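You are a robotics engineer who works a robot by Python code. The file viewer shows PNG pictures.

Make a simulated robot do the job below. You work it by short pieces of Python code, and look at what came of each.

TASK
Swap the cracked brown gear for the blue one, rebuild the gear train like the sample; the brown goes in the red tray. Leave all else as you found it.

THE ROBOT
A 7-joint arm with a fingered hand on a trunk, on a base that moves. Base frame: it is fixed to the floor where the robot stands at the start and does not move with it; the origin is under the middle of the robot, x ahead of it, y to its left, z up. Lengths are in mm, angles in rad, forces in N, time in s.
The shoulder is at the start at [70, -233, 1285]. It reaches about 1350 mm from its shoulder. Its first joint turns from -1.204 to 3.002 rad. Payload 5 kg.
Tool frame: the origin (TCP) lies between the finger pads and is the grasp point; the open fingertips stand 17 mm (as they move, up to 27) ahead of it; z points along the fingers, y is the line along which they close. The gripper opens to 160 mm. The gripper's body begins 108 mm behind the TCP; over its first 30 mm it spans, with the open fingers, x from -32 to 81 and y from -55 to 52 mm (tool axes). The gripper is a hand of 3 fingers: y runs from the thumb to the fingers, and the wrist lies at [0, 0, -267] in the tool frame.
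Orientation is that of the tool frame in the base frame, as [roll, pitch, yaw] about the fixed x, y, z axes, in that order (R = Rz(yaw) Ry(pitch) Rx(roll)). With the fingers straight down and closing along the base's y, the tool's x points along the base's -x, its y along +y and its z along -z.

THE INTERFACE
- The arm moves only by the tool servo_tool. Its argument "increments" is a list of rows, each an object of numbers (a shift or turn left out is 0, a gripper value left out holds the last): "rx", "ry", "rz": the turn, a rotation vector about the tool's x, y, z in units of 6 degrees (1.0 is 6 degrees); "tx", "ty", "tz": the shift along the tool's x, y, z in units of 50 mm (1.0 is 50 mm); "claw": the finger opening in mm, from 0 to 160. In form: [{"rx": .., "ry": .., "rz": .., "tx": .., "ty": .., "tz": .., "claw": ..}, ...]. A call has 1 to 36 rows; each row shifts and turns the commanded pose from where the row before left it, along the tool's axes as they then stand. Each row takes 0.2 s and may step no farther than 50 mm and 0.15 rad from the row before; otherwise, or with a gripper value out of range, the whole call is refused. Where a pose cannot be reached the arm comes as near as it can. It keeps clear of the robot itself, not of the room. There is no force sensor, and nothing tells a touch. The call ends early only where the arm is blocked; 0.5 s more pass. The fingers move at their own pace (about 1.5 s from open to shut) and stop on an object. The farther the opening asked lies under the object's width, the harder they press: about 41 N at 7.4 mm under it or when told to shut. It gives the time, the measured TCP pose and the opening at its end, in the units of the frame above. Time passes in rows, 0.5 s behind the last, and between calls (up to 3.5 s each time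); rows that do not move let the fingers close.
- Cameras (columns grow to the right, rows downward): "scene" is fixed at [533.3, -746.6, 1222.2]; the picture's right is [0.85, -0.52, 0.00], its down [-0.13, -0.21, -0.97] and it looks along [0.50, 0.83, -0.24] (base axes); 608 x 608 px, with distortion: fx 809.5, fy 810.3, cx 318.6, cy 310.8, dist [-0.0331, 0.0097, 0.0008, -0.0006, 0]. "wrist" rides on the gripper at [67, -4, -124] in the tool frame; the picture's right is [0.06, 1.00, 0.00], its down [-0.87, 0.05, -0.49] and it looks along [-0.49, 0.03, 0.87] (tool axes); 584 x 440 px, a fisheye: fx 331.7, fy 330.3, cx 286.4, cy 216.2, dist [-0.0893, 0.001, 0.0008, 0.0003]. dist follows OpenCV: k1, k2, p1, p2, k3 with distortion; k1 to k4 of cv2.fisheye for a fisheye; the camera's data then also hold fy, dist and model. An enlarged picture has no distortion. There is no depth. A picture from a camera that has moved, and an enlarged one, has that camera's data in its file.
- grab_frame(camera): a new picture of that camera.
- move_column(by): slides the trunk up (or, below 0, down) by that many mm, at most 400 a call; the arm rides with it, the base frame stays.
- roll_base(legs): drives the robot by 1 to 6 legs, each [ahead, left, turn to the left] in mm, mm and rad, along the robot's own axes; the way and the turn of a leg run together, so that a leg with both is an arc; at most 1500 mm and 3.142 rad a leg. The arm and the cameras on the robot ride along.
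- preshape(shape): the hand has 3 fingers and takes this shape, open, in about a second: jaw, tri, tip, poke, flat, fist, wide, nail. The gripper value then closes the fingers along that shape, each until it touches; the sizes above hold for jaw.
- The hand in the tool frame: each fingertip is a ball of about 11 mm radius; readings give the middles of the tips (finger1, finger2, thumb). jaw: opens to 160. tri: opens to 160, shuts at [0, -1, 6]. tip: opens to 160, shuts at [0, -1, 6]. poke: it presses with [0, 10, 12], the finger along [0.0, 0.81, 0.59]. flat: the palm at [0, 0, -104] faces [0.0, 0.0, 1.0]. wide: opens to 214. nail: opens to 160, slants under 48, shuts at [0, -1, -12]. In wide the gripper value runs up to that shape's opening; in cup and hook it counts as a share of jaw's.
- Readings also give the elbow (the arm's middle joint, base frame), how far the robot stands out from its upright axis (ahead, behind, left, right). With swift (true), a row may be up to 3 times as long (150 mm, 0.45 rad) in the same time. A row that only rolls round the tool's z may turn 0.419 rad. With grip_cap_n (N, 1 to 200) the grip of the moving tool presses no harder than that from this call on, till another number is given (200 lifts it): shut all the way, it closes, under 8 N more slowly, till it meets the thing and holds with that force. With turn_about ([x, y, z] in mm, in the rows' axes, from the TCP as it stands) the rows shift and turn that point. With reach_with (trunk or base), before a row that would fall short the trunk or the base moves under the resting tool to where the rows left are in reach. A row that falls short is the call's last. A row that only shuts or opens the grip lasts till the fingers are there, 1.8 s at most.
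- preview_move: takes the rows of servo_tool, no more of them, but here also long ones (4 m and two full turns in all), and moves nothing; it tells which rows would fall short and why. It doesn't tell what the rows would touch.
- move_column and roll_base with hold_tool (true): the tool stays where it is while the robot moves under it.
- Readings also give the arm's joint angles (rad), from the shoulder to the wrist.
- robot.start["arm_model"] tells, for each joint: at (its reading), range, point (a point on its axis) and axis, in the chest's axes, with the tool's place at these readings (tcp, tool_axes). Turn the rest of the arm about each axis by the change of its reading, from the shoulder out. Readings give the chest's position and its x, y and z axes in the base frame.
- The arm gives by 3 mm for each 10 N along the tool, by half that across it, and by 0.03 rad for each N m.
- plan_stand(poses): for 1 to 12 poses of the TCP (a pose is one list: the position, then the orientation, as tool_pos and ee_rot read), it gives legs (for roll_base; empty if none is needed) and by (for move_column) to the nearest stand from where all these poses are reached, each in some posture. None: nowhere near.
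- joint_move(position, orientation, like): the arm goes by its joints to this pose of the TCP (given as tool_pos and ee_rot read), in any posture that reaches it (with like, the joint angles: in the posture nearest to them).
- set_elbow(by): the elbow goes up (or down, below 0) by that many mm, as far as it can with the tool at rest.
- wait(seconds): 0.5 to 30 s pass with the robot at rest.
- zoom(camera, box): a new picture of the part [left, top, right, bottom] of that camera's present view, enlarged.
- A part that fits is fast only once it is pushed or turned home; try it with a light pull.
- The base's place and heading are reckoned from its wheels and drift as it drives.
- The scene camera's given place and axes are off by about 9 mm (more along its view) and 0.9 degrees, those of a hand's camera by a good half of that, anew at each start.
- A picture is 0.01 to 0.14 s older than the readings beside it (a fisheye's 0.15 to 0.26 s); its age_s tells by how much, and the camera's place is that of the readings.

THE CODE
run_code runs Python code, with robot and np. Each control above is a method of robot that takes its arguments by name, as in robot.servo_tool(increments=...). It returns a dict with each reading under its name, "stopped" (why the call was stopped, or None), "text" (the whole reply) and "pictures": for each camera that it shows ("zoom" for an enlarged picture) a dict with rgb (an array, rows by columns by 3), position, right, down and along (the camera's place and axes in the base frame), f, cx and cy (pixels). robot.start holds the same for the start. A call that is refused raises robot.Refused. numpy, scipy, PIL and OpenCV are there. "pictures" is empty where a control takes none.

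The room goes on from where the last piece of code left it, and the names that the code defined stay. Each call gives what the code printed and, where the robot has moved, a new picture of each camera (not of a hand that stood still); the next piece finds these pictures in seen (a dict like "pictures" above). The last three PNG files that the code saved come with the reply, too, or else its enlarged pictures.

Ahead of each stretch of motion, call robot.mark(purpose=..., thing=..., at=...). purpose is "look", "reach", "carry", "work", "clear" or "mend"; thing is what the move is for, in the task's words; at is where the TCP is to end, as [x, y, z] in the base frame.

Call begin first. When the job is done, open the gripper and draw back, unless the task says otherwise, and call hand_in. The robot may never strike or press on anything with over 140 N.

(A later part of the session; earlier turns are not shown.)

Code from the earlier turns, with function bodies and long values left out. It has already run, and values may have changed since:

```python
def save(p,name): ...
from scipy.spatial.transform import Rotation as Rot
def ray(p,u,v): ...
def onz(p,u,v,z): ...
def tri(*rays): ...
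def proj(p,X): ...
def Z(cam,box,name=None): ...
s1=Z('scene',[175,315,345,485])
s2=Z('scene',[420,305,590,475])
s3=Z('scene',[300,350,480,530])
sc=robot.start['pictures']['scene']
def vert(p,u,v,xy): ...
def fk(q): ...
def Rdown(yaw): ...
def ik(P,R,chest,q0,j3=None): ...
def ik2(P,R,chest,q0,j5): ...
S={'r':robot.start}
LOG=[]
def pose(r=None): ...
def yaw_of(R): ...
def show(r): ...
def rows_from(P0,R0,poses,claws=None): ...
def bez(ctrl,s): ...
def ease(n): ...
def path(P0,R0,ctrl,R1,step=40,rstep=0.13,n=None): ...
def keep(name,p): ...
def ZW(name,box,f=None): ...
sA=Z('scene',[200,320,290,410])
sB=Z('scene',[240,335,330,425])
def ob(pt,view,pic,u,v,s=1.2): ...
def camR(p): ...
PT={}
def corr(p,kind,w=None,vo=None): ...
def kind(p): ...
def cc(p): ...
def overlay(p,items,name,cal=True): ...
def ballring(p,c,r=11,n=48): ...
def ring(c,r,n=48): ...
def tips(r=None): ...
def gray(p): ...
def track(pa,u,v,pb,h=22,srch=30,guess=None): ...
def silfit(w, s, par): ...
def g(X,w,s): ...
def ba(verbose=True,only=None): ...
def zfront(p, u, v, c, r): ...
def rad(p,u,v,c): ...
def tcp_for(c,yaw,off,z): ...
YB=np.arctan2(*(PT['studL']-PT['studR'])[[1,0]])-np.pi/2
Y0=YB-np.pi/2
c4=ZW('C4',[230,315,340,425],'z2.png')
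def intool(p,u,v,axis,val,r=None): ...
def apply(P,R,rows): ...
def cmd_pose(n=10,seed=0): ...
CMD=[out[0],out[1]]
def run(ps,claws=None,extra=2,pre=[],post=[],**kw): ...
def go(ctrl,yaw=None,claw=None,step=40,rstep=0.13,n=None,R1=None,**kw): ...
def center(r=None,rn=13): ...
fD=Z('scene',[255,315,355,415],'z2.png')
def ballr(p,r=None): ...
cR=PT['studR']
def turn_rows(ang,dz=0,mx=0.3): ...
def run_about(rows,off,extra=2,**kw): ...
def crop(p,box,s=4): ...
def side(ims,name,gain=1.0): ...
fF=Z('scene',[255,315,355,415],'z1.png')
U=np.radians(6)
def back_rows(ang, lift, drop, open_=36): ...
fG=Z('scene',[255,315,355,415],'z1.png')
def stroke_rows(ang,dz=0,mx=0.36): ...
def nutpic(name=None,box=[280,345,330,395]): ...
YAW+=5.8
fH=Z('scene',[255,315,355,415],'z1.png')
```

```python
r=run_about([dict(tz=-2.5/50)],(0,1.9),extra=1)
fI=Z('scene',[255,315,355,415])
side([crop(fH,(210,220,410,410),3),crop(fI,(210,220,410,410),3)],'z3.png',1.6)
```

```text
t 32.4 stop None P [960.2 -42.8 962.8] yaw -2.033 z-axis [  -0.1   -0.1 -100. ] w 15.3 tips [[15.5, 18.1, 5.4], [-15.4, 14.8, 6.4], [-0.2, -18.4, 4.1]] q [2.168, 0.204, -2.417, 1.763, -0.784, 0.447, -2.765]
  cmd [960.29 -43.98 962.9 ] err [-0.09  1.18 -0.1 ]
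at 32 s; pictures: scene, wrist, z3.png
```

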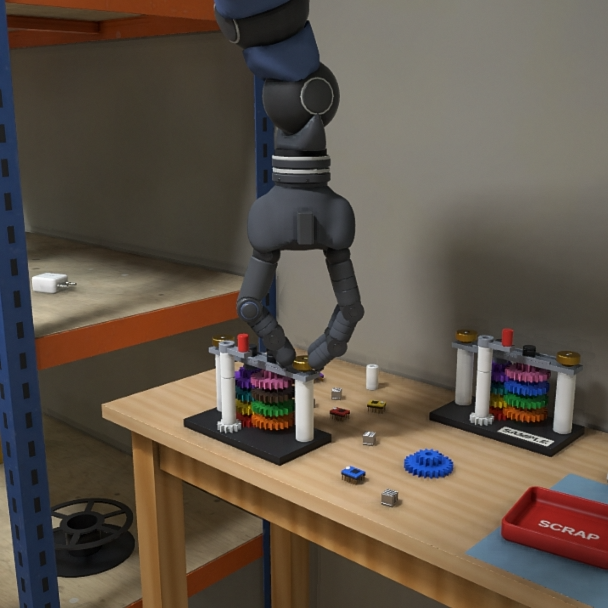

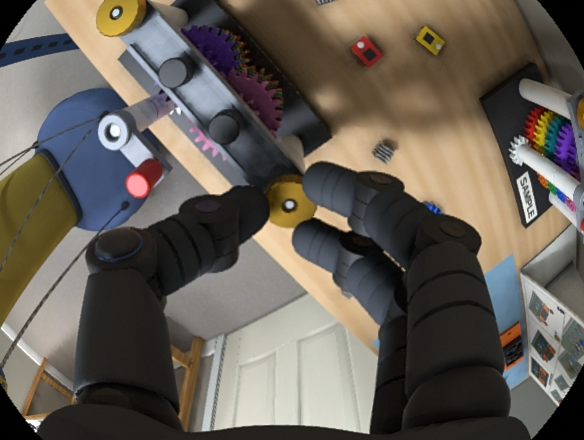

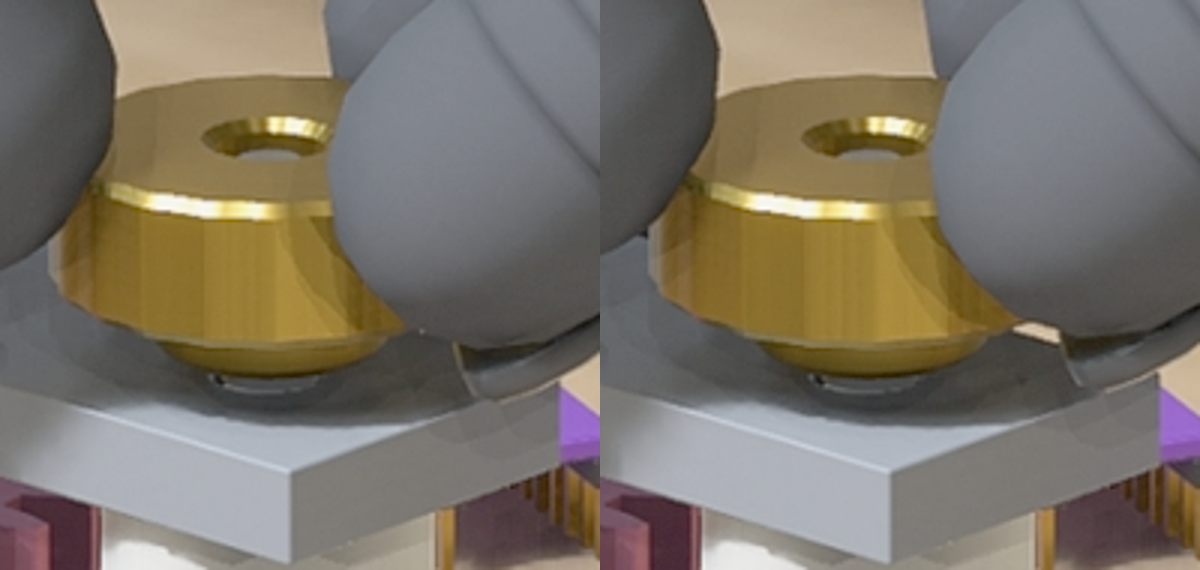

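```python
OFF=(0,1.9)
def axis_pt(off=OFF): return CMD[0]+CMD[1]@np.array([off[0],off[1],0.])
def regrip(yaw_to,z_to,xy=None,ztop=971,open_=36,cap=15):
    global YAW
    A=axis_pt(); rows=back_rows(yaw_to-YAW,ztop-A[2],ztop-z_to,open_)
    if xy is not None:
        d=CMD[1].T@np.array([xy[0]-A[0],xy[1]-A[1],0])/50; rows[1]['tx']=float(d[0]); rows[1]['ty']=float(d[1])
    r=run_about(rows+[{},{'claw':0}],OFF,extra=0,grip_cap_n=cap); YAW=yaw_to; print('  centre',center()); return r
def stroke(ang,dz,extra=1,**kw):
    global YAW
    r=run_about(stroke_rows(ang,dz),OFF,extra=extra,**kw); YAW+=ang; print('  centre',center()); return r
NR=np.array([962.3,-44.3])
r=regrip(-1.55,959.5,NR)
if not r['stopped'] and 13<r['width']<19:
    r=stroke(5.8,0.9)
fJ=Z('scene',[255,315,355,415],'z1.png')
side([crop(fI,(210,220,410,410),3),crop(fJ,(210,220,410,410),3)],'z3.png',1.6)
```

```text
t 39.2 stop None P [960.4 -43.6 959.6] yaw -1.549 z-axis [  -0.3   -0.1 -100. ] w 15.3 tips [[14.7, 17.0, 5.6], [-15.1, 20.2, 7.1], [-0.7, -20.2, 4.3]] q [1.878, 0.38, -1.95, 1.705, -1.276, 0.246, 2.857]
  cmd [960.4  -44.34 959.5 ] err [-0.    0.74  0.1 ]
  centre (array([-1.87,  2.64, 11.17]), array([963.06, -45.42, 953.6 ]))
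t 41.3 stop stopped in row 8: the arm was blocked; the commanded pose is now the measured one P [980.3 -42.9 970.4] yaw 0.060 z-axis [  7.2   1.8 -99.7] w 4.8 tips [[15.0, 13.8, 7.4], [-15.5, 7.7, 4.5], [-0.7, -4.5, -0.1]] q [2.004, 0.339, -2.131, 1.726, -1.075, 0.271, 1.302]
  cmd [960.6  -43.45 960.4 ] err [19.7   0.55 10.  ]
clock: 41.3
tool_pos: [980.3, -42.9, 970.4]
ee_rot: [3.128, 0.073, -3.082]
width: 4.8
shape: jaw
fingertips: [[15.0, 13.8, 7.4], [-15.5, 7.7, 4.5], [-0.7, -4.5, -0.1]]
joint angles: [2.004, 0.339, -2.131, 1.726, -1.075, 0.271, 1.302]
elbow: [748.3, -389.1, 1497.1]
joints allow a turn about the tool's z of: [1.745, -4.363]
trunk travel left (down, up): [-676.0, 264.0]
robot x, y, heading: [179.4, -2.2, -0.001]
stands out: [837.0, 280.0, 280.0, 486.0]
chest position: [180.9, -5.2, 1285.9]
chest axes: [[1.0, 0.0006, -0.0024], [-0.0006, 1.0, 0.0041], [0.0024, -0.0041, 1.0]]
stopped in row 8: the arm was blocked; the commanded pose is now the measured one
  centre (array([-0.66, 12.39,  5.19]), array([980.64, -30.39, 964.63]))
at 41 s; pictures: scene, wrist, z1.png, z3.png
```

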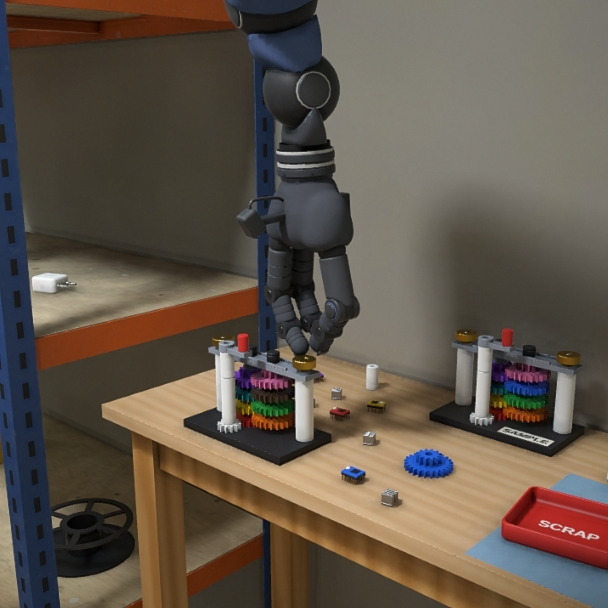

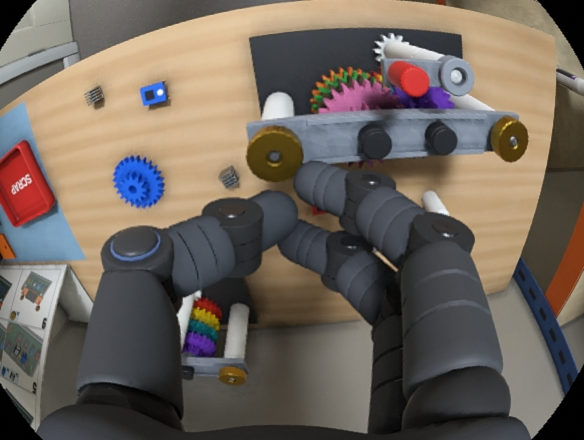

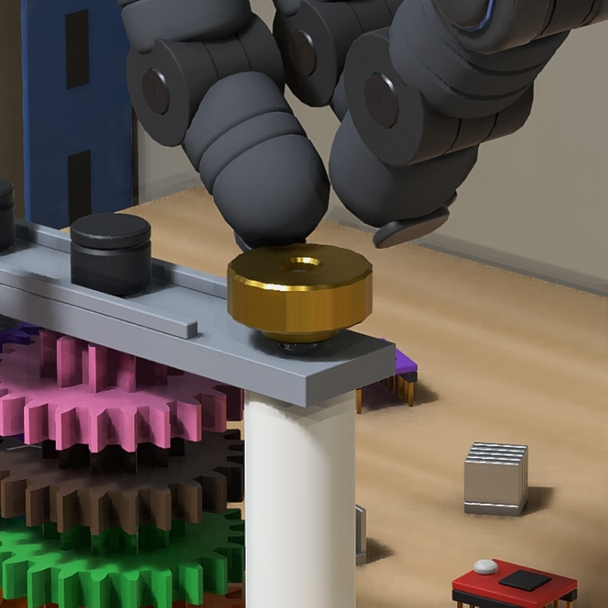

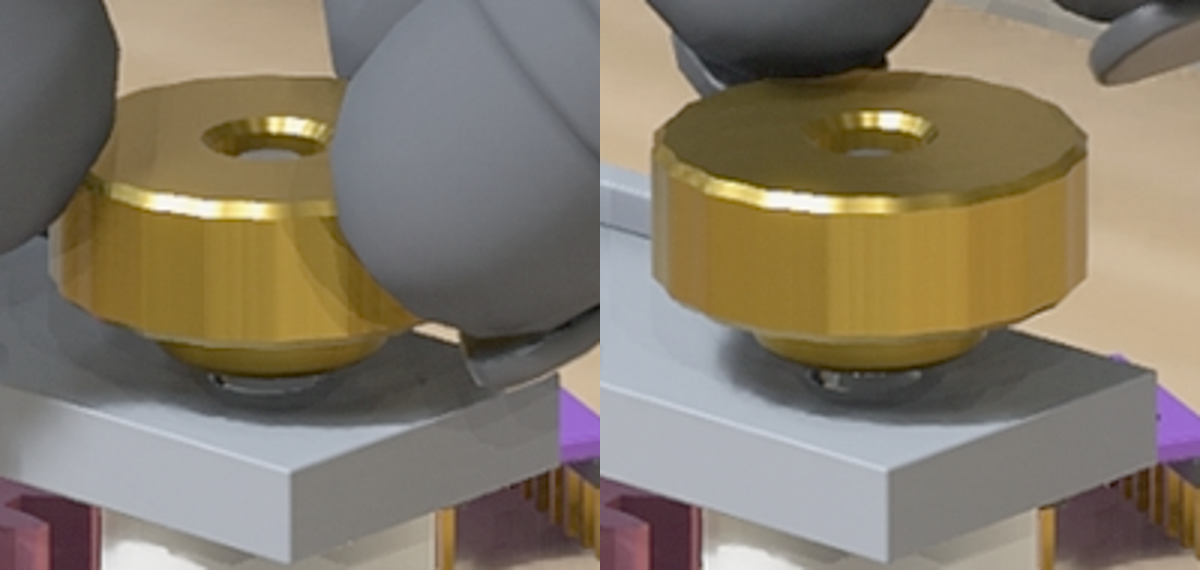

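```python
out=cmd_pose(); CMD[0],CMD[1]=out[0],out[1]; print(out[0],yaw_of(out[1]),out[1][:,2]*100,out[2],out[3])
rH=[l for l in LOG if abs(l['clock']-31.8)<0.05][0]; rG=[l for l in LOG if abs(l['clock']-27.4)<0.05][0]; rF=[l for l in LOG if abs(l['clock']-20.4)<0.05][0]
print('H nail',intool(fH,370,354,0,-21,rH),intool(fH,418,327,0,-21,rH),'thumb',intool(fH,186,341,0,-6,rH))
print('G nail',intool(fG,422,349,0,-21,rG),intool(fG,396,341,0,-9,rG),'thumb',intool(fG,197,361,0,-6.5,rG))
print('F nail',intool(fF,372,339,0,-21,rF))
print('rail top', zfront(sB,0,0,cR,1e4) if 0 else '', vert(cc(sB),314,228,onz(cc(sB),314,242,939.1)))
j1=ZW('J1',[230,10,540,200]); 
overlay(j1,[PT[k] for k in ('studR','studL','capA','capB','knob','crank','brFR','brFL','baseFR','baseFL')],'z1.png')
overlay(fJ,ballr(fJ),'z2.png')
```

```text
[985.23 -41.58 965.17] 0.07466609491325679 [  4.88   0.85 -99.88] [[ 14.93  14.15   7.01]
 [-15.09   8.05   3.08]
 [  0.17  -5.07  -0.03]] 0.2628529762830168
H nail [-21.    11.88  16.87] [-21.    20.28  12.22] thumb [ -6.   -19.28  18.49]
G nail [-21.    14.32  17.2 ] [-9.   16.9  19.62] thumb [ -6.5  -23.3   16.41]
F nail [-21.    13.26  17.49]
rail top  [947.58 -31.1  941.48]
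at 41 s; pictures: scene, wrist, z1.png, z2.png
```

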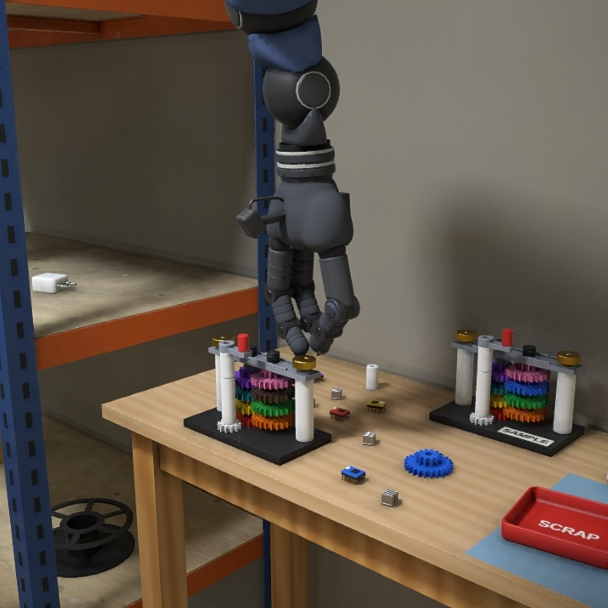

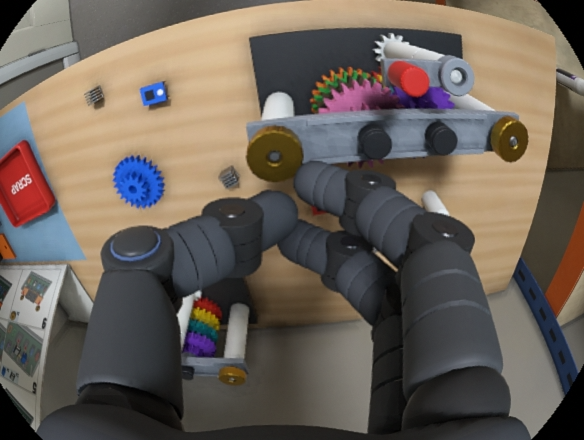

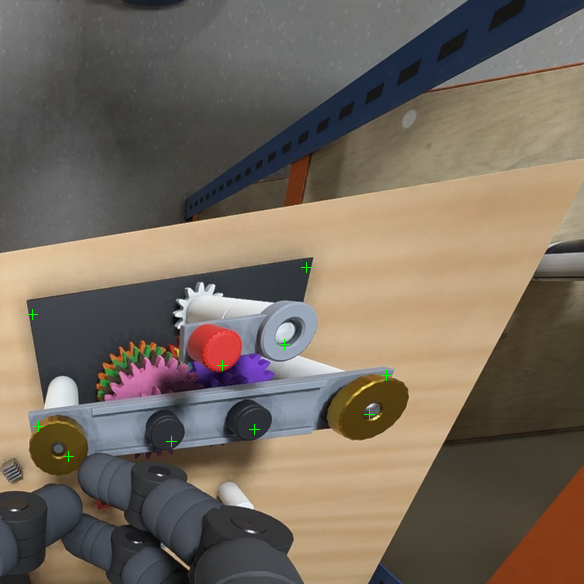

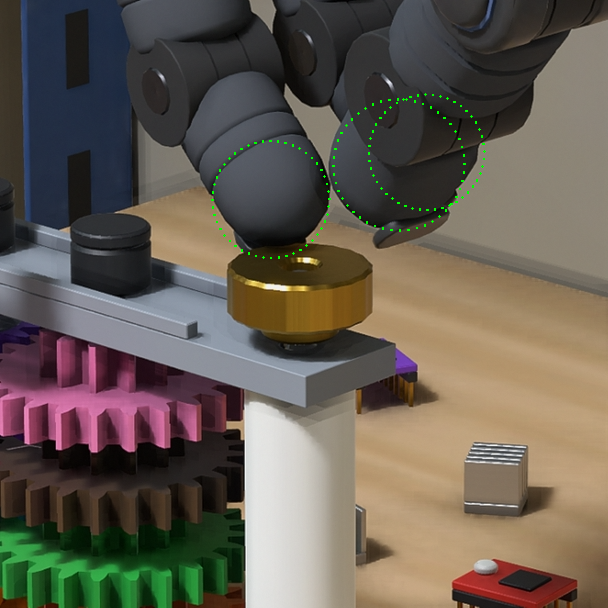

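```python
robot.mark(purpose='mend',thing='right brass nut: regrip it after the slip',at=[960,-44,962])
P1=np.array([981,-42.5,979.]); 
ps=path(CMD[0],CMD[1],[P1],Rdown(0.0),step=8)
n1=len(ps)
ps+=path(P1,Rdown(0.0),[tcp_for(NR,-0.8,OFF,984),tcp_for(NR,-1.55,OFF,984),tcp_for(NR,-1.55,OFF,961.8)],Rdown(-1.55),rstep=0.145)
cl=[None]*len(ps); cl[1]=36
r=run(ps,cl,extra=1); YAW=-1.55
k1=ZW('K1',[230,150,350,270]); overlay(k1,[PT['studR']],'z1.png')
k2=ZW('K2',[130,0,330,200]); overlay(k2,[PT[k] for k in ('studR','studL','capA','capB','knob','crank')],'z2.png')
fK=Z('scene',[255,315,355,415]); overlay(fK,ballr(fK),'z3.png')
```

```text
t 45.4 stop None P [960.3 -43.5 961.7] yaw -1.547 z-axis [   0.2    0.4 -100. ] w 35.3 tips [[15.1, 28.8, 5.4], [-15.3, 28.0, 7.0], [-0.5, -30.3, 5.8]] q [1.88, 0.389, -1.946, 1.712, -1.276, 0.241, 2.857]
  cmd [960.4  -44.34 961.8 ] err [-0.1   0.84 -0.1 ]
at 45 s; pictures: scene, wrist, z1.png, z2.png, z3.png
```

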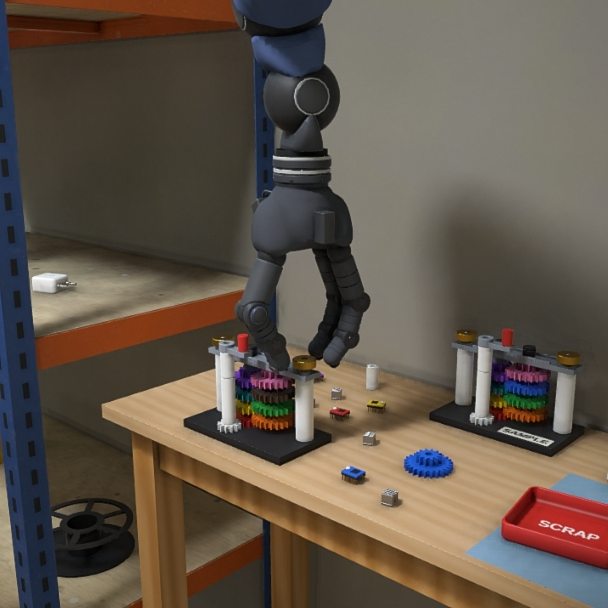

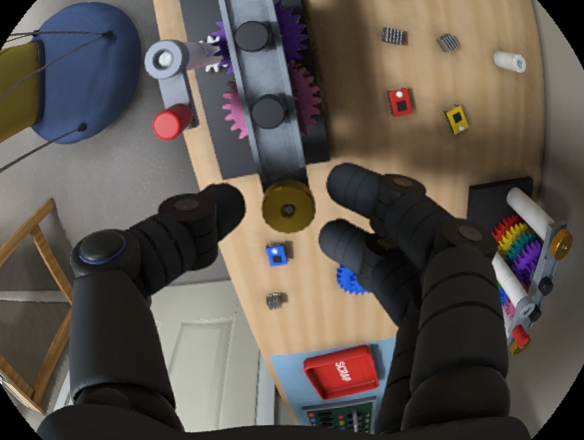

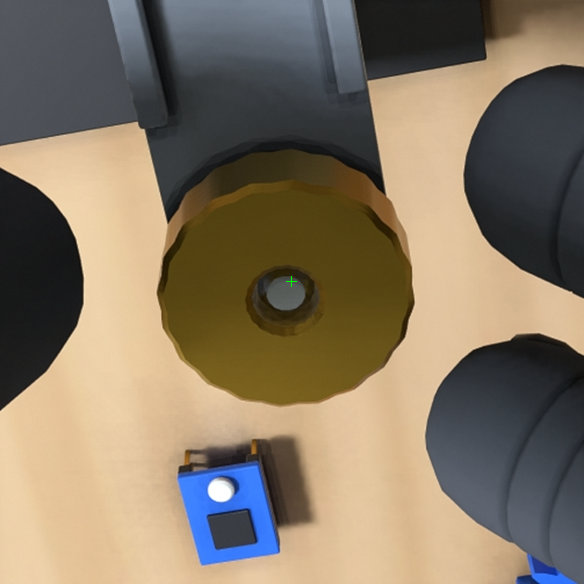

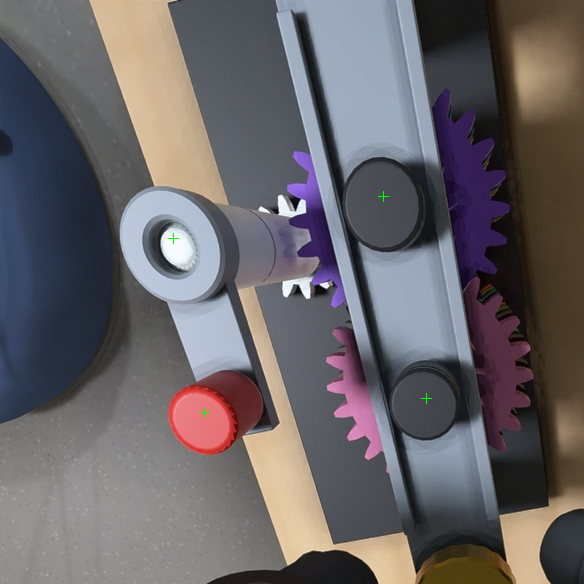

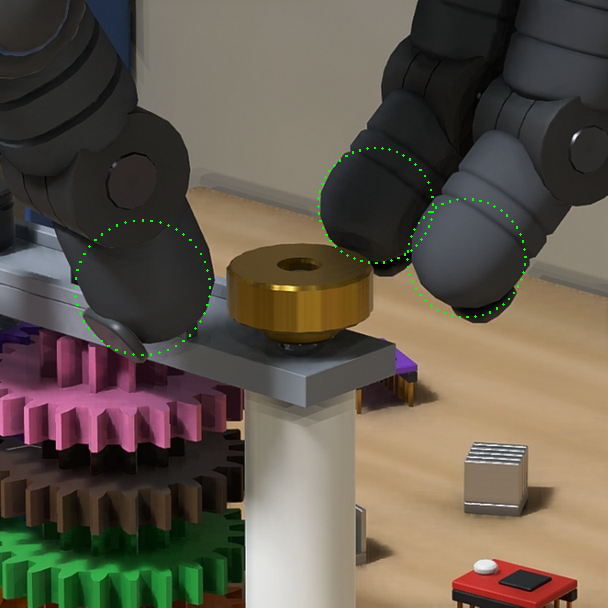

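```python
robot.mark(purpose='work',thing='right brass nut: unscrew it',at=[960,-44,963])
r=run_about([{'claw':0}],OFF,extra=0,grip_cap_n=15); print(center())
fK=Z('scene',[255,315,355,415],'z1.png')
```

```text
t 46.7 stop None P [960.2 -43.3 961.9] yaw -1.547 z-axis [   0.2    0.4 -100. ] w 12.7 tips [[15.7, 16.0, 5.6], [-14.7, 16.3, 7.0], [0.0, -20.4, 5.2]] q [1.88, 0.389, -1.946, 1.712, -1.276, 0.241, 2.857]
  cmd [960.4  -44.34 961.8 ] err [-0.2   1.04  0.1 ]
(array([ 0.36,  1.58, 10.28]), array([961.78, -42.88, 955.91]))
at 47 s; pictures: scene, wrist, z1.png
```

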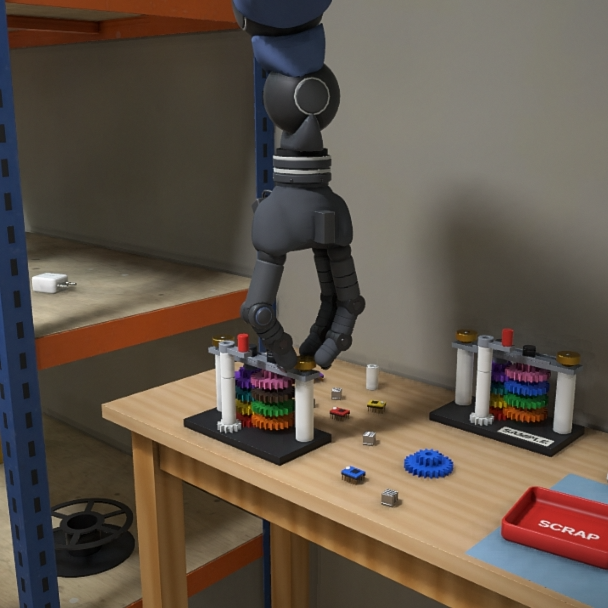

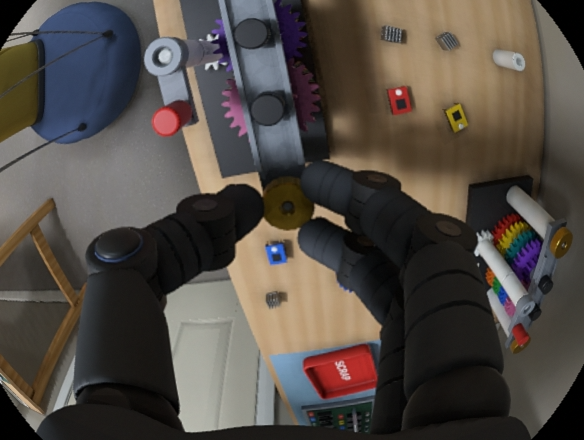

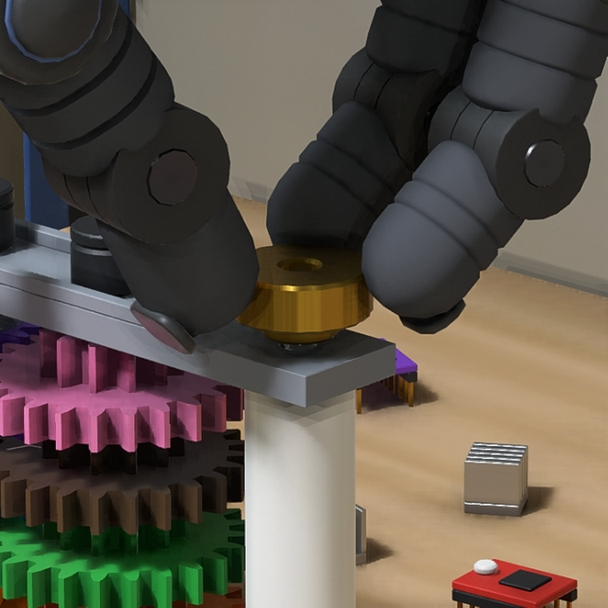

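```python
r=run_about([{}]+stroke_rows(5.8,0.9,mx=0.3),OFF,extra=1); YAW+=5.8; print(center())
fL=Z('scene',[255,315,355,415],'z1.png')
side([crop(fK,(210,220,410,410),3),crop(fL,(210,220,410,410),3)],'z3.png',1.6)
```

```text
t 51.9 stop None P [959.5 -43.6 965.9] yaw -2.031 z-axis [  -0.1   -0.1 -100. ] w 10.9 tips [[15.3, 13.9, 4.7], [-14.9, 14.1, 5.9], [0.7, -16.8, 4.2]] q [2.091, 0.274, -2.278, 1.745, -0.949, 0.398, -2.833]
  cmd [960.6  -43.45 962.7 ] err [-1.1  -0.15  3.2 ]
(array([0.13, 2.9 , 8.01]), array([962.15, -44.77, 959.9 ]))
at 52 s; pictures: scene, wrist, z1.png, z3.png
```

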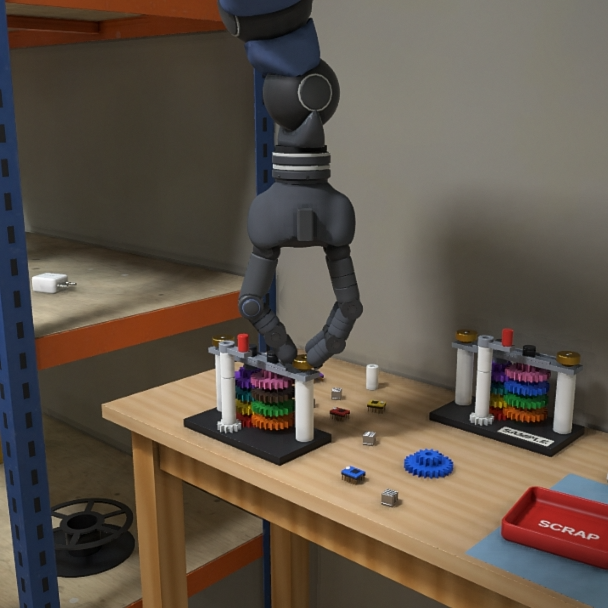

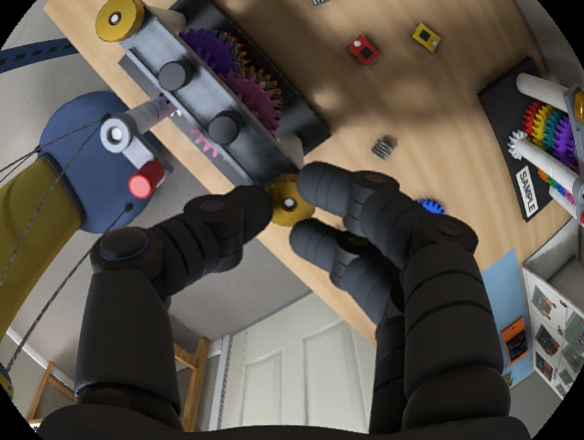

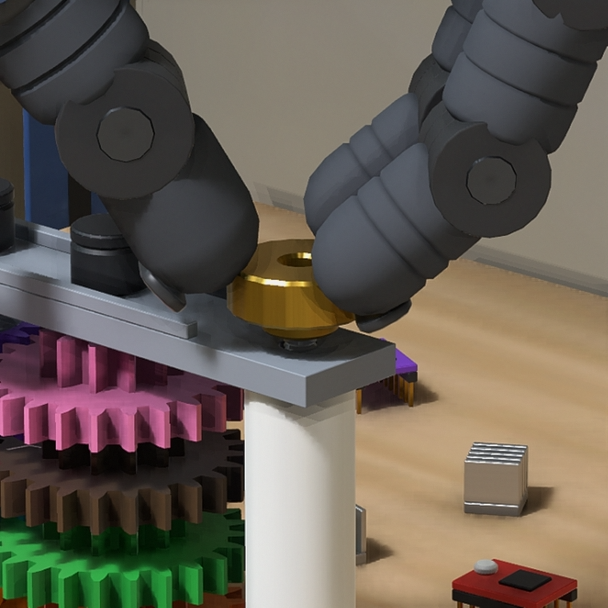

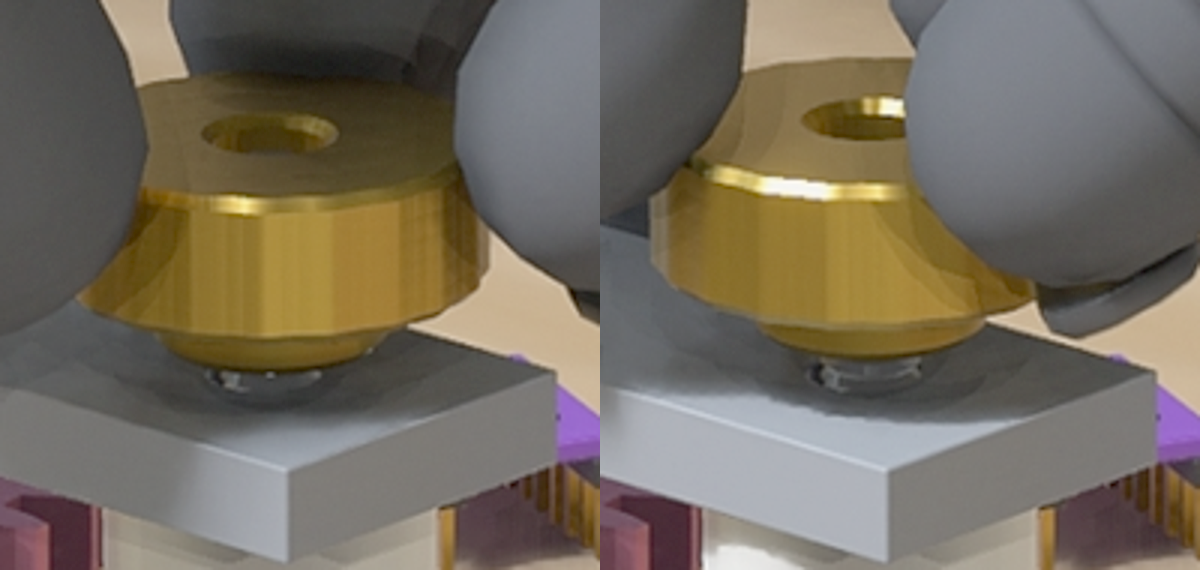

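```python
NR=np.array([962.1,-44.7])
r=regrip(-1.55,961.8,NR,ztop=973)
fM0=Z('scene',[255,315,355,415])
if not r['stopped'] and 11<r['width']<19:
    r=run_about([{}]+stroke_rows(5.8,0.0,mx=0.3),OFF,extra=1); YAW+=5.8; print(center())
fM=Z('scene',[255,315,355,415],'z1.png')
side([crop(fL,(210,220,410,410),2),crop(fM0,(210,220,410,410),2),crop(fM,(210,220,410,410),2)],'z3.png',1.6)
```

```text
t 58.9 stop None P [960.8 -44.2 962.4] yaw -1.545 z-axis [  -0.5   -0.2 -100. ] w 15.2 tips [[15.2, 17.7, 6.1], [-15.2, 17.8, 6.7], [-0.1, -19.1, 5.3]] q [1.902, 0.377, -1.981, 1.71, -1.251, 0.264, 2.857]
  cmd [960.2  -44.74 961.8 ] err [0.6  0.54 0.6 ]
  centre (array([-0.05,  3.  , 10.4 ]), array([963.78, -44.18, 956.39]))
t 64.0 stop None P [962.3 -44.5 966.4] yaw -2.034 z-axis [  -0.2    0.6 -100. ] w 12.6 tips [[15.0, 13.8, 5.5], [-15.3, 14.1, 4.5], [0.1, -9.8, 1.3]] q [2.08, 0.284, -2.26, 1.744, -0.965, 0.391, -2.84]
  cmd [960.4  -43.85 961.8 ] err [ 1.9  -0.65  4.6 ]
(array([-0.21,  7.65,  5.76]), array([969.04, -48.07, 960.36]))
at 64 s; pictures: scene, wrist, z1.png, z3.png
```

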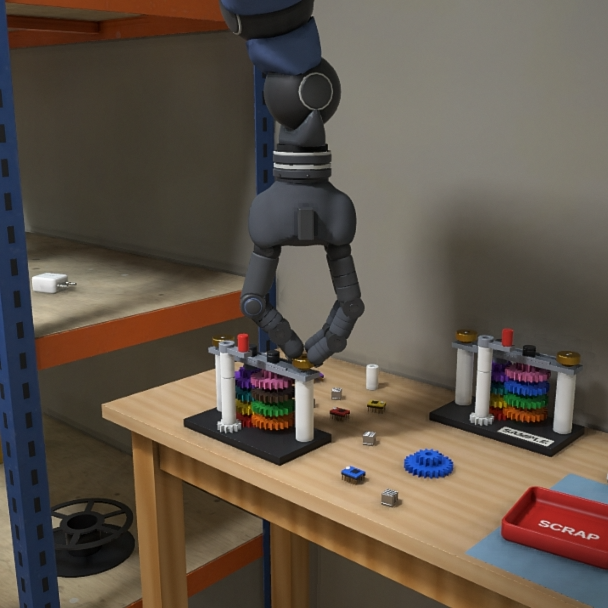

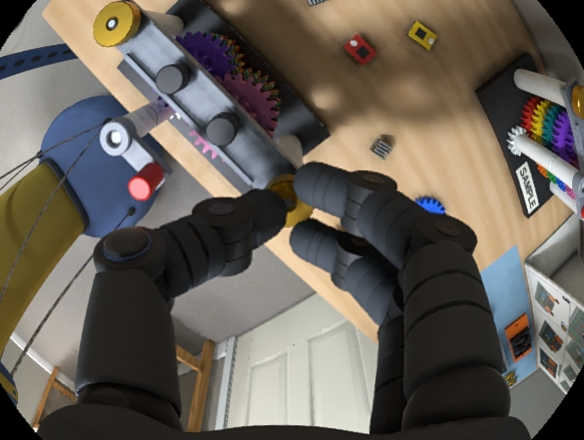

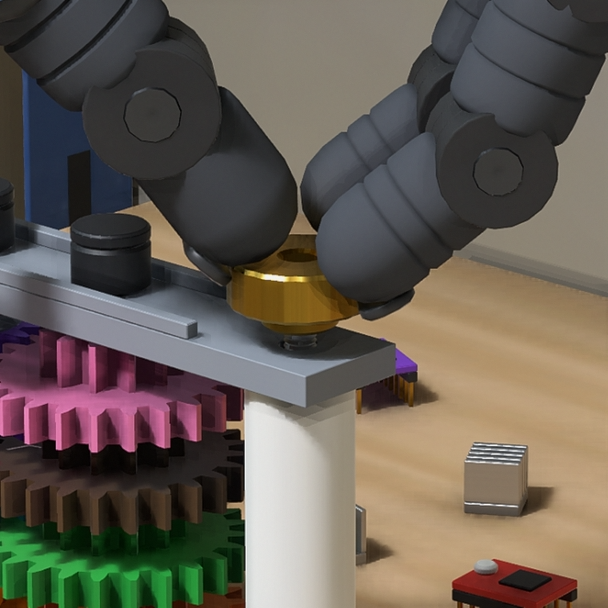

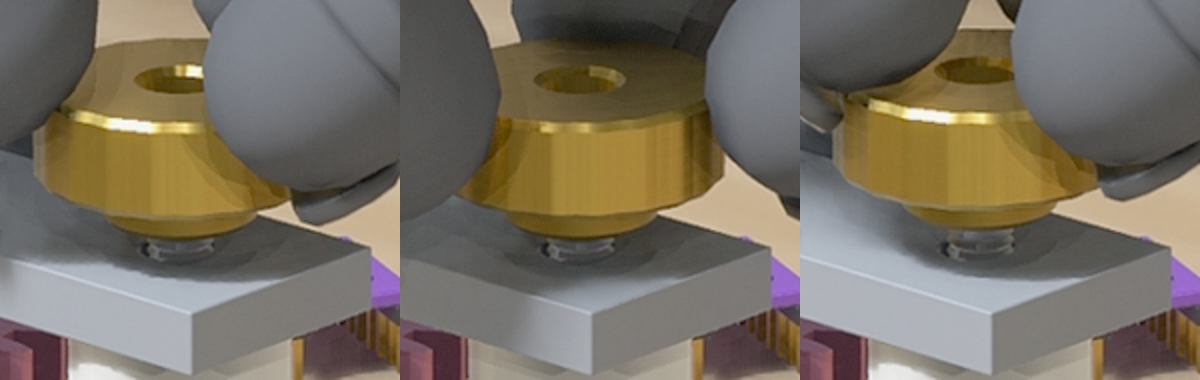

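```python
def nut_low(p,u0=294,u1=306,v0=200,v1=375):
    a=np.asarray(p['rgb']).astype(float)[v0:v1,u0:u1].mean(1)
    s=(a[:,0]-a[:,2])/(a[:,0]+a[:,2]+10)
    idx=np.where(s>0.33)[0]; i=idx.max()
    return v0+i+(s[i]-0.33)/max(s[i]-s[i+1],1e-3)
print([round(nut_low(p),1) for p in (fD,fF,fH,fI,fK,fL,fM0,fM)])
```

```text
[np.float64(356.1), np.float64(350.1), np.float64(345.6), np.float64(345.6), np.float64(343.7), np.float64(339.7), np.float64(339.8), np.float64(334.5)]
at 64 s; pictures: none, as the robot has not moved
```

```python
def nutR_h():
    p=Z('scene',[255,315,355,415]); return (356.1-nut_low(p))/5.5,p
h=3.9; ims=[]
for k in range(3):
    top=953.1+h; z=max(961.8,top+3.0)
    r=regrip(-1.55,z,NR,ztop=max(973,z+8))
    if r['stopped'] or not 11<r['width']<20: break
    r=run_about([{}]+stroke_rows(5.8,0.6,mx=0.33),OFF,extra=1); YAW+=5.8; print('  ',center())
    h2,p=nutR_h(); ims.append(crop(p,(190,180,430,410),2)); print('HEIGHT',h2)
    ok=0.7<h2-h<1.15 and not r['stopped']; h=h2
    if not ok: break
side(ims,'z3.png',1.4)
```

```text
t 70.6 stop None P [959.7 -45.1 962.8] yaw -1.546 z-axis [  -0.2    0.6 -100. ] w 13.4 tips [[14.8, 17.8, 6.0], [-14.8, 17.4, 7.0], [0.3, -18.9, 5.3]] q [1.894, 0.387, -1.965, 1.716, -1.258, 0.253, 2.859]
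  cmd [960.2  -44.74 961.8 ] err [-0.5  -0.36  1.  ]
  centre (array([ 0.19,  2.89, 10.09]), array([962.57, -44.8 , 956.8 ]))
t 75.8 stop None P [961.3 -43.2 965.2] yaw -2.029 z-axis [  -0.1    0.5 -100. ] w 14.3 tips [[14.8, 17.8, 6.0], [-14.9, 17.8, 5.3], [0.2, -16.7, 4.0]] q [2.101, 0.267, -2.3, 1.751, -0.92, 0.403, -2.824]
  cmd [960.4  -43.85 962.4 ] err [0.9  0.65 2.8 ]
   (array([-0.05,  4.3 ,  9.3 ]), array([965.13, -45.12, 959.19]))
HEIGHT 4.255412356388567
at 76 s; pictures: scene, wrist, z3.png
```

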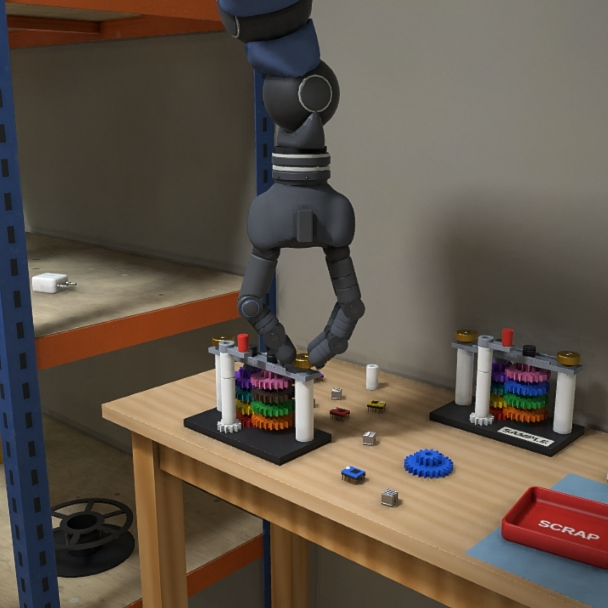

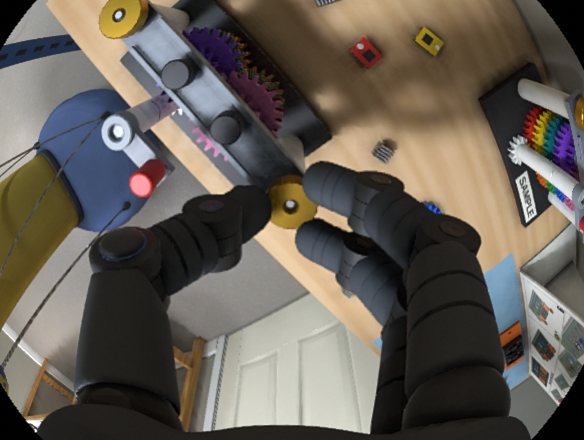

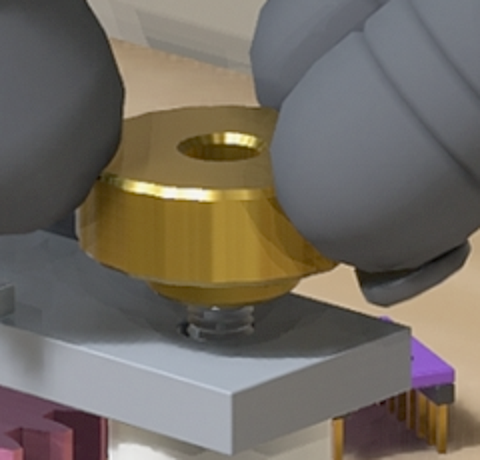

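```python
fN=Z('scene',[255,315,355,415])
for nm,(u,v) in dict(capB_l=(72,262),capB_r=(150,268),capBtop=(95,222),rail=(192,328),corner=(308,385),post=(250,440),pink=(100,420)).items():
    print(nm,[np.round(np.array(track(fD,u,v,q,h=10,srch=8))-[u,v,0],2) for q in (fJ,fK)])
EA=np.r_[(PT['studL']-PT['studR'])[:2],0]; EA/=np.linalg.norm(EA); ED=np.array([EA[1],-EA[0],0]); O=np.array([PT['studR'][0],PT['studR'][1],0])
def T2(X): d=np.array(X)-O; return np.array([d@EA,d@ED,X[2]])
def W(a,d,z): return O+a*EA+d*ED+np.array([0,0,z])
TZ=vert(cc(s1),375,539,PT['baseFR'])[2]; print('table z',TZ)
for k in PT:
    if k[0]!='_': print(k,T2(PT[k]))
for n,(u,v) in dict(spacer=(243,128),hs1=(123,160),hs2=(233,314),hs3=(302,518),blue=(180,440),red=(134,228),yel=(258,205),purple=(60,102)).items(): print(n,T2(onz(cc(s3),u,v,TZ)))
print('table',[T2(onz(cc(sc),u,v,TZ)) for u,v in [(102,404),(290,346),(560,603)]])
print('tray rim',[T2(onz(cc(c4),u,v,TZ+20)) for u,v in [(157,168),(428,154),(434,338),(190,347)]])
print('sample',[T2(onz(cc(s2),u,v,TZ)) for u,v in [(33,409),(469,542),(587,461)]])
print('shelf post',T2(np.array([682.7,218,960])))
print('bushing bottom',zfront(sA,340,336,PT['capA'],8),'r',rad(sA,294,310,PT['capA']))
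```

```text
capB_l [array([-0.02,  0.2 ,  1.  ]), array([-0.01,  0.2 ,  1.  ])]
capB_r [array([-0.03,  0.03,  0.99]), array([-8.  ,  8.  , -0.21])]
capBtop [array([-0.03, -0.11,  0.98]), array([-8.  ,  1.68,  0.53])]
rail [array([-2.3 , -0.37,  0.98]), array([-8.  , -8.  ,  0.49])]
corner [array([-2.52,  3.13,  0.91]), array([-2.38,  3.18,  0.91])]
post [array([-0.24, -0.07,  0.99]), array([-0.45,  1.1 ,  0.9 ])]
pink [array([-0.02,  0.04,  1.  ]), array([-0.04,  0.04,  1.  ])]
table z 851.7537794908171
baseFL [144.96 -52.74 861.08]
baseFR [-13.56 -53.74 861.07]
bluechip [-85.12 -27.41 863.12]
bluehole [-132.97   47.12  867.48]
brFL [144.1  -10.92 939.09]
brFR [-12.7  -11.47 939.06]
capA [ 83.65   0.06 951.43]
capB [ 47.5    0.03 951.49]
crank [ 83.72 -35.9  963.18]
knob [ 57.1  -35.69 977.23]
redchip [ 31.13  87.78 863.06]
sCrank [-120.74  174.06  963.15]
sStudL [-73.09 209.79 952.73]
sStudR [-204.55  209.76  952.77]
spacer2 [122.18  97.57 883.61]
studL [130.9   -0.   952.74]
studR [  0.     0.   952.79]
spacer [ 59.34 197.88 851.75]
hs1 [ 71.93 139.22 851.75]
hs2 [-48.22  54.61 851.75]
hs3 [-149.52  -42.66  851.75]
blue [-93.09 -28.24 851.75]
red [ 24.74  89.88 851.75]
yel [  4.96 137.13 851.75]
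purple [133.8  172.32 851.75]
table [array([278.54, -76.36, 851.75]), array([271.25, 261.42, 851.75]), array([-343.22,  -82.68,  851.75])]
tray rim [array([-260.16,  -30.15,  871.75]), array([-246.44,   51.16,  871.75]), array([-340.39,   64.65,  871.75]), array([-353.43,  -17.62,  871.75])]
sample [array([-60.21, 156.33, 851.75]), array([-218.45,  156.93,  851.75]), array([-219.21,  239.46,  851.75])]
shelf post [ 329.74 -195.84  960.  ]
bushing bottom 925.2598716997923 r -8.673612975744788
at 76 s; pictures: 143_zoom.png
```

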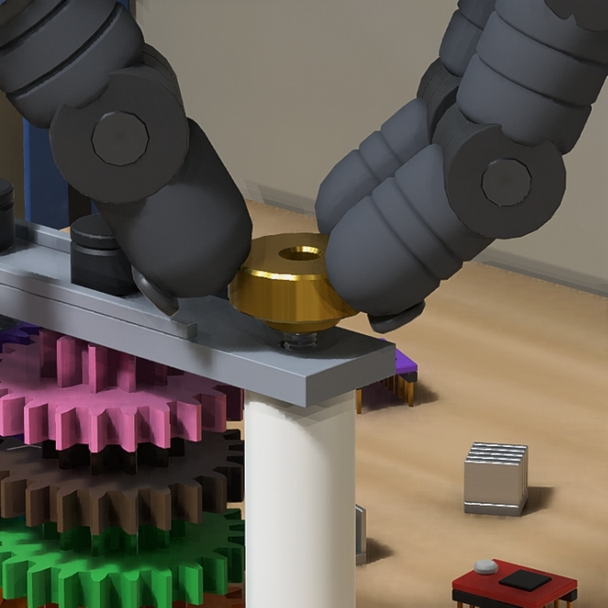

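```python
robot.mark(purpose='reach',thing='right brass nut: take it off the stud',at=[960,-44,959])
r=run_about([{'claw':28},dict(tz=3.8/50),{},{'claw':0}],OFF,extra=1,grip_cap_n=12); print(center())
fO=Z('scene',[255,315,355,415]); print('h',(356.1-nut_low(fO))/5.5)
robot.mark(purpose='carry',thing='right brass nut',at=[961,-44,963])
r=run_about([dict(tz=-2/50),dict(tz=-2/50)],OFF,extra=1); print(center())
fP=Z('scene',[255,315,355,415]); print('h',(356.1-nut_low(fP))/5.5)
side([crop(fO,(130,150,470,410),2),crop(fP,(130,150,470,410),2)],'z3.png',1.4)
```

```text
t 78.4 stop None P [960.1 -44.7 959.7] yaw -2.032 z-axis [  -0.1    0.5 -100. ] w 16.3 tips [[15.3, 18.9, 6.5], [-15.1, 18.0, 6.3], [0.0, -18.9, 3.5]] q [2.094, 0.267, -2.302, 1.751, -0.918, 0.396, -2.82]
  cmd [960.4  -43.85 958.6 ] err [-0.3  -0.85  1.1 ]
(array([ 0.53,  3.41, 10.61]), array([963.38, -45.71, 953.69]))
h 4.421187499456241
t 79.2 stop None P [960.1 -44.6 962.1] yaw -2.032 z-axis [  -0.1    0.5 -100. ] w 16.0 tips [[15.3, 18.9, 6.5], [-15.0, 17.2, 6.2], [0.0, -19.0, 4.2]] q [2.098, 0.269, -2.3, 1.751, -0.92, 0.4, -2.82]
  cmd [960.4  -43.85 962.6 ] err [-0.3  -0.75 -0.5 ]
(array([ 0.96,  3.17, 10.49]), array([963.36, -45.12, 956.09]))
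h 7.493651724879183
at 79 s; pictures: scene, wrist, z3.png
```

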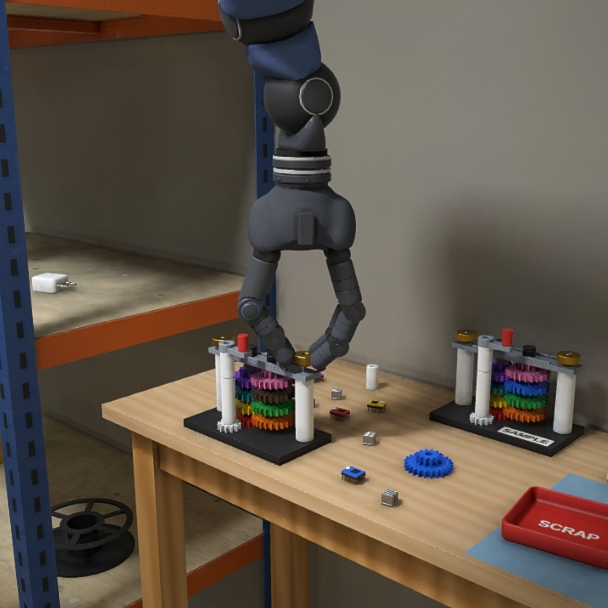

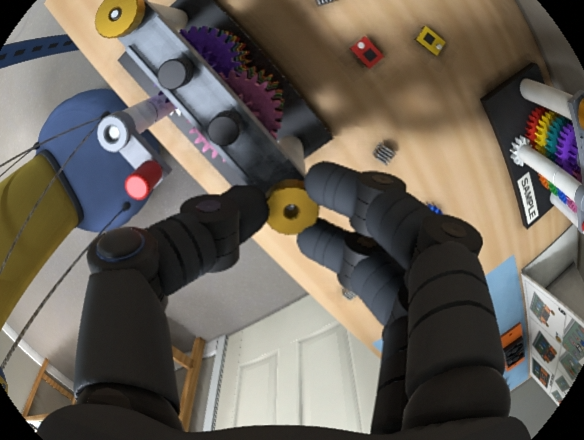

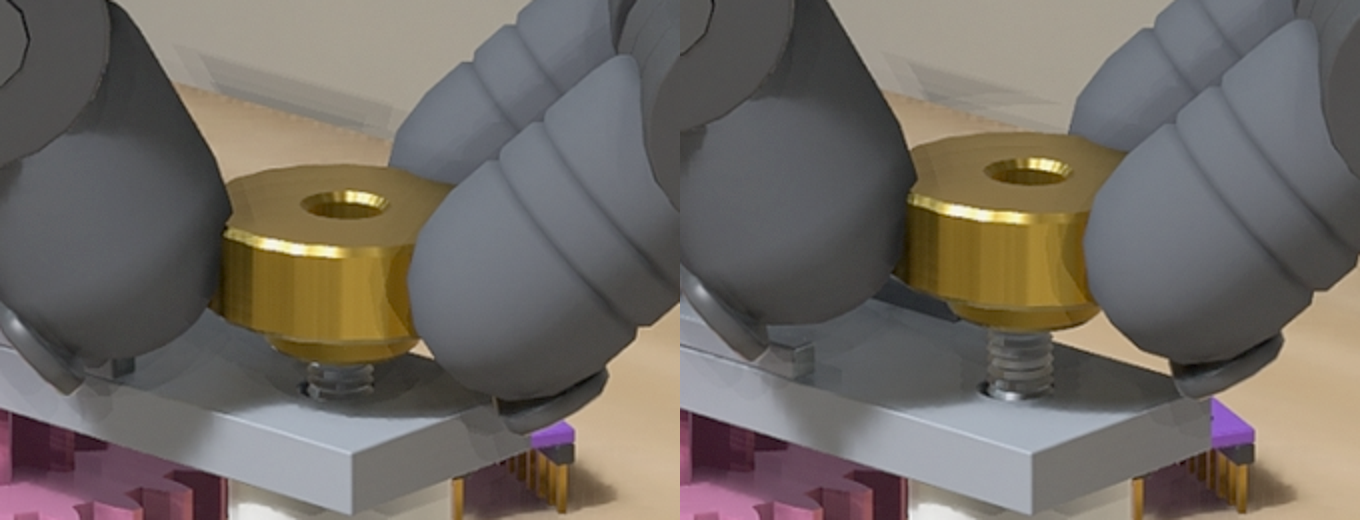

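```python
def spline(P0,R0,pts,R1,step=35,rstep=0.14,blend=25,rot_range=(0,1),slow_start=None,slow_end=None):
    """polyline with rounded corners; rotation spread over rot_range of the length; speed limited near the ends"""
    pts=[np.array(P0,float)]+[np.array(p,float) for p in pts]; dense=[pts[0]]
    for i in range(1,len(pts)-1):
        a,b,c=pts[i-1],pts[i],pts[i+1]; bl=blend[i-1] if isinstance(blend,(list,tuple)) else blend
        d1=min(bl,np.linalg.norm(b-a)*(0.5 if i>1 else 0.9)); d2=min(bl,np.linalg.norm(c-b)*(0.5 if i<len(pts)-2 else 0.9))
        p=b+(a-b)/np.linalg.norm(a-b)*d1; q=b+(c-b)/np.linalg.norm(c-b)*d2
        dense+=[bez([p,b,q],s) for s in np.linspace(0,1,25)]
    dense.append(pts[-1]); dense=np.array(dense); L=np.r_[0,np.cumsum(np.linalg.norm(np.diff(dense,axis=0),axis=1))]
    rv=Rot.from_matrix(R0.T@R1).as_rotvec() if not isinstance(R1,tuple) else None
    if rv is None: ang=abs(R1[0])
    else: ang=np.linalg.norm(rv)
    s=np.linspace(0,L[-1],3000); u=np.clip((s/L[-1]-rot_range[0])/(rot_range[1]-rot_range[0]),0,1); u=0.5*u+0.5*u*u*(3-2*u)
    v=np.full_like(s,step)
    v=np.minimum(v,np.sqrt(2*12*s+ (4)**2)); v=np.minimum(v,np.sqrt(2*9*(L[-1]-s)+2.5**2))
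    if slow_start: v=np.minimum(v,np.sqrt(slow_start[1]**2+2*12*np.maximum(s-slow_start[0],0)))
    if slow_end: v=np.minimum(v,np.sqrt(slow_end[1]**2+2*9*np.maximum(L[-1]-s-slow_end[0],0)))
    dt=np.maximum(np.diff(s)/v[1:],np.diff(u)*ang/rstep); t=np.r_[0,np.cumsum(dt)]; n=int(np.ceil(t[-1]))
    out=[]
    for tt in np.linspace(0,t[-1],n+1)[1:]:
        si=np.interp(tt,t,s); ui=np.interp(tt,t,u)
        R=R0@Rot.from_rotvec(rv*ui).as_matrix() if rv is not None else Rot.from_euler('z',R1[0]*ui).as_matrix()@R0
        out.append((np.array([np.interp(si,L,dense[:,k]) for k in range(3)]),R))
    return out
def up(P,z): return np.array([P[0],P[1],z])
def check(ps):
    rows=rows_from(CMD[0],CMD[1],ps)
    print(len(rows),robot.preview_move(increments=rows[:36])['text'].split('\n')[0])
PARK={'nutR':W(215,70,TZ),'nutL':W(215,-40,TZ)}
Yp=YB+np.pi
Pe=tcp_for(PARK['nutR'],Yp,(0.5,3),TZ+21)
robot.mark(purpose='carry',thing='right brass nut',at=[float(x) for x in Pe])
ps=spline(CMD[0],CMD[1],[up(CMD[0],1012),up(Pe,1012),Pe],Rdown(Yp),blend=[35,70],rot_range=(0.06,0.7),slow_start=(10,5),slow_end=(10,6))
check(ps)
r=run(ps,extra=1); YAW=Yp
n1=ZW('N1',[230,150,350,270],'z1.png'); 
uv=proj(cc(sc),PARK['nutR'])[0]; print(uv)
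fQ=Z('scene',[int(uv[0])-50,int(uv[1])-70,int(uv[0])+50,int(uv[1])+30],'z2.png')
```

```text
17 every row is in reach
t 82.9 stop None P [967.5 184.8 873.3] yaw -2.863 z-axis [  -0.2    0.3 -100. ] w 15.8 tips [[15.3, 18.9, 6.5], [-15.0, 17.2, 6.2], [-0.5, -18.3, 4.3]] q [1.855, -0.056, -2.136, 1.424, -1.028, 0.36, -1.92]
  cmd [968.58 183.89 872.75] err [-1.08  0.91  0.55]
[222.16 385.87]
at 83 s; pictures: scene, wrist, z1.png, z2.png
```

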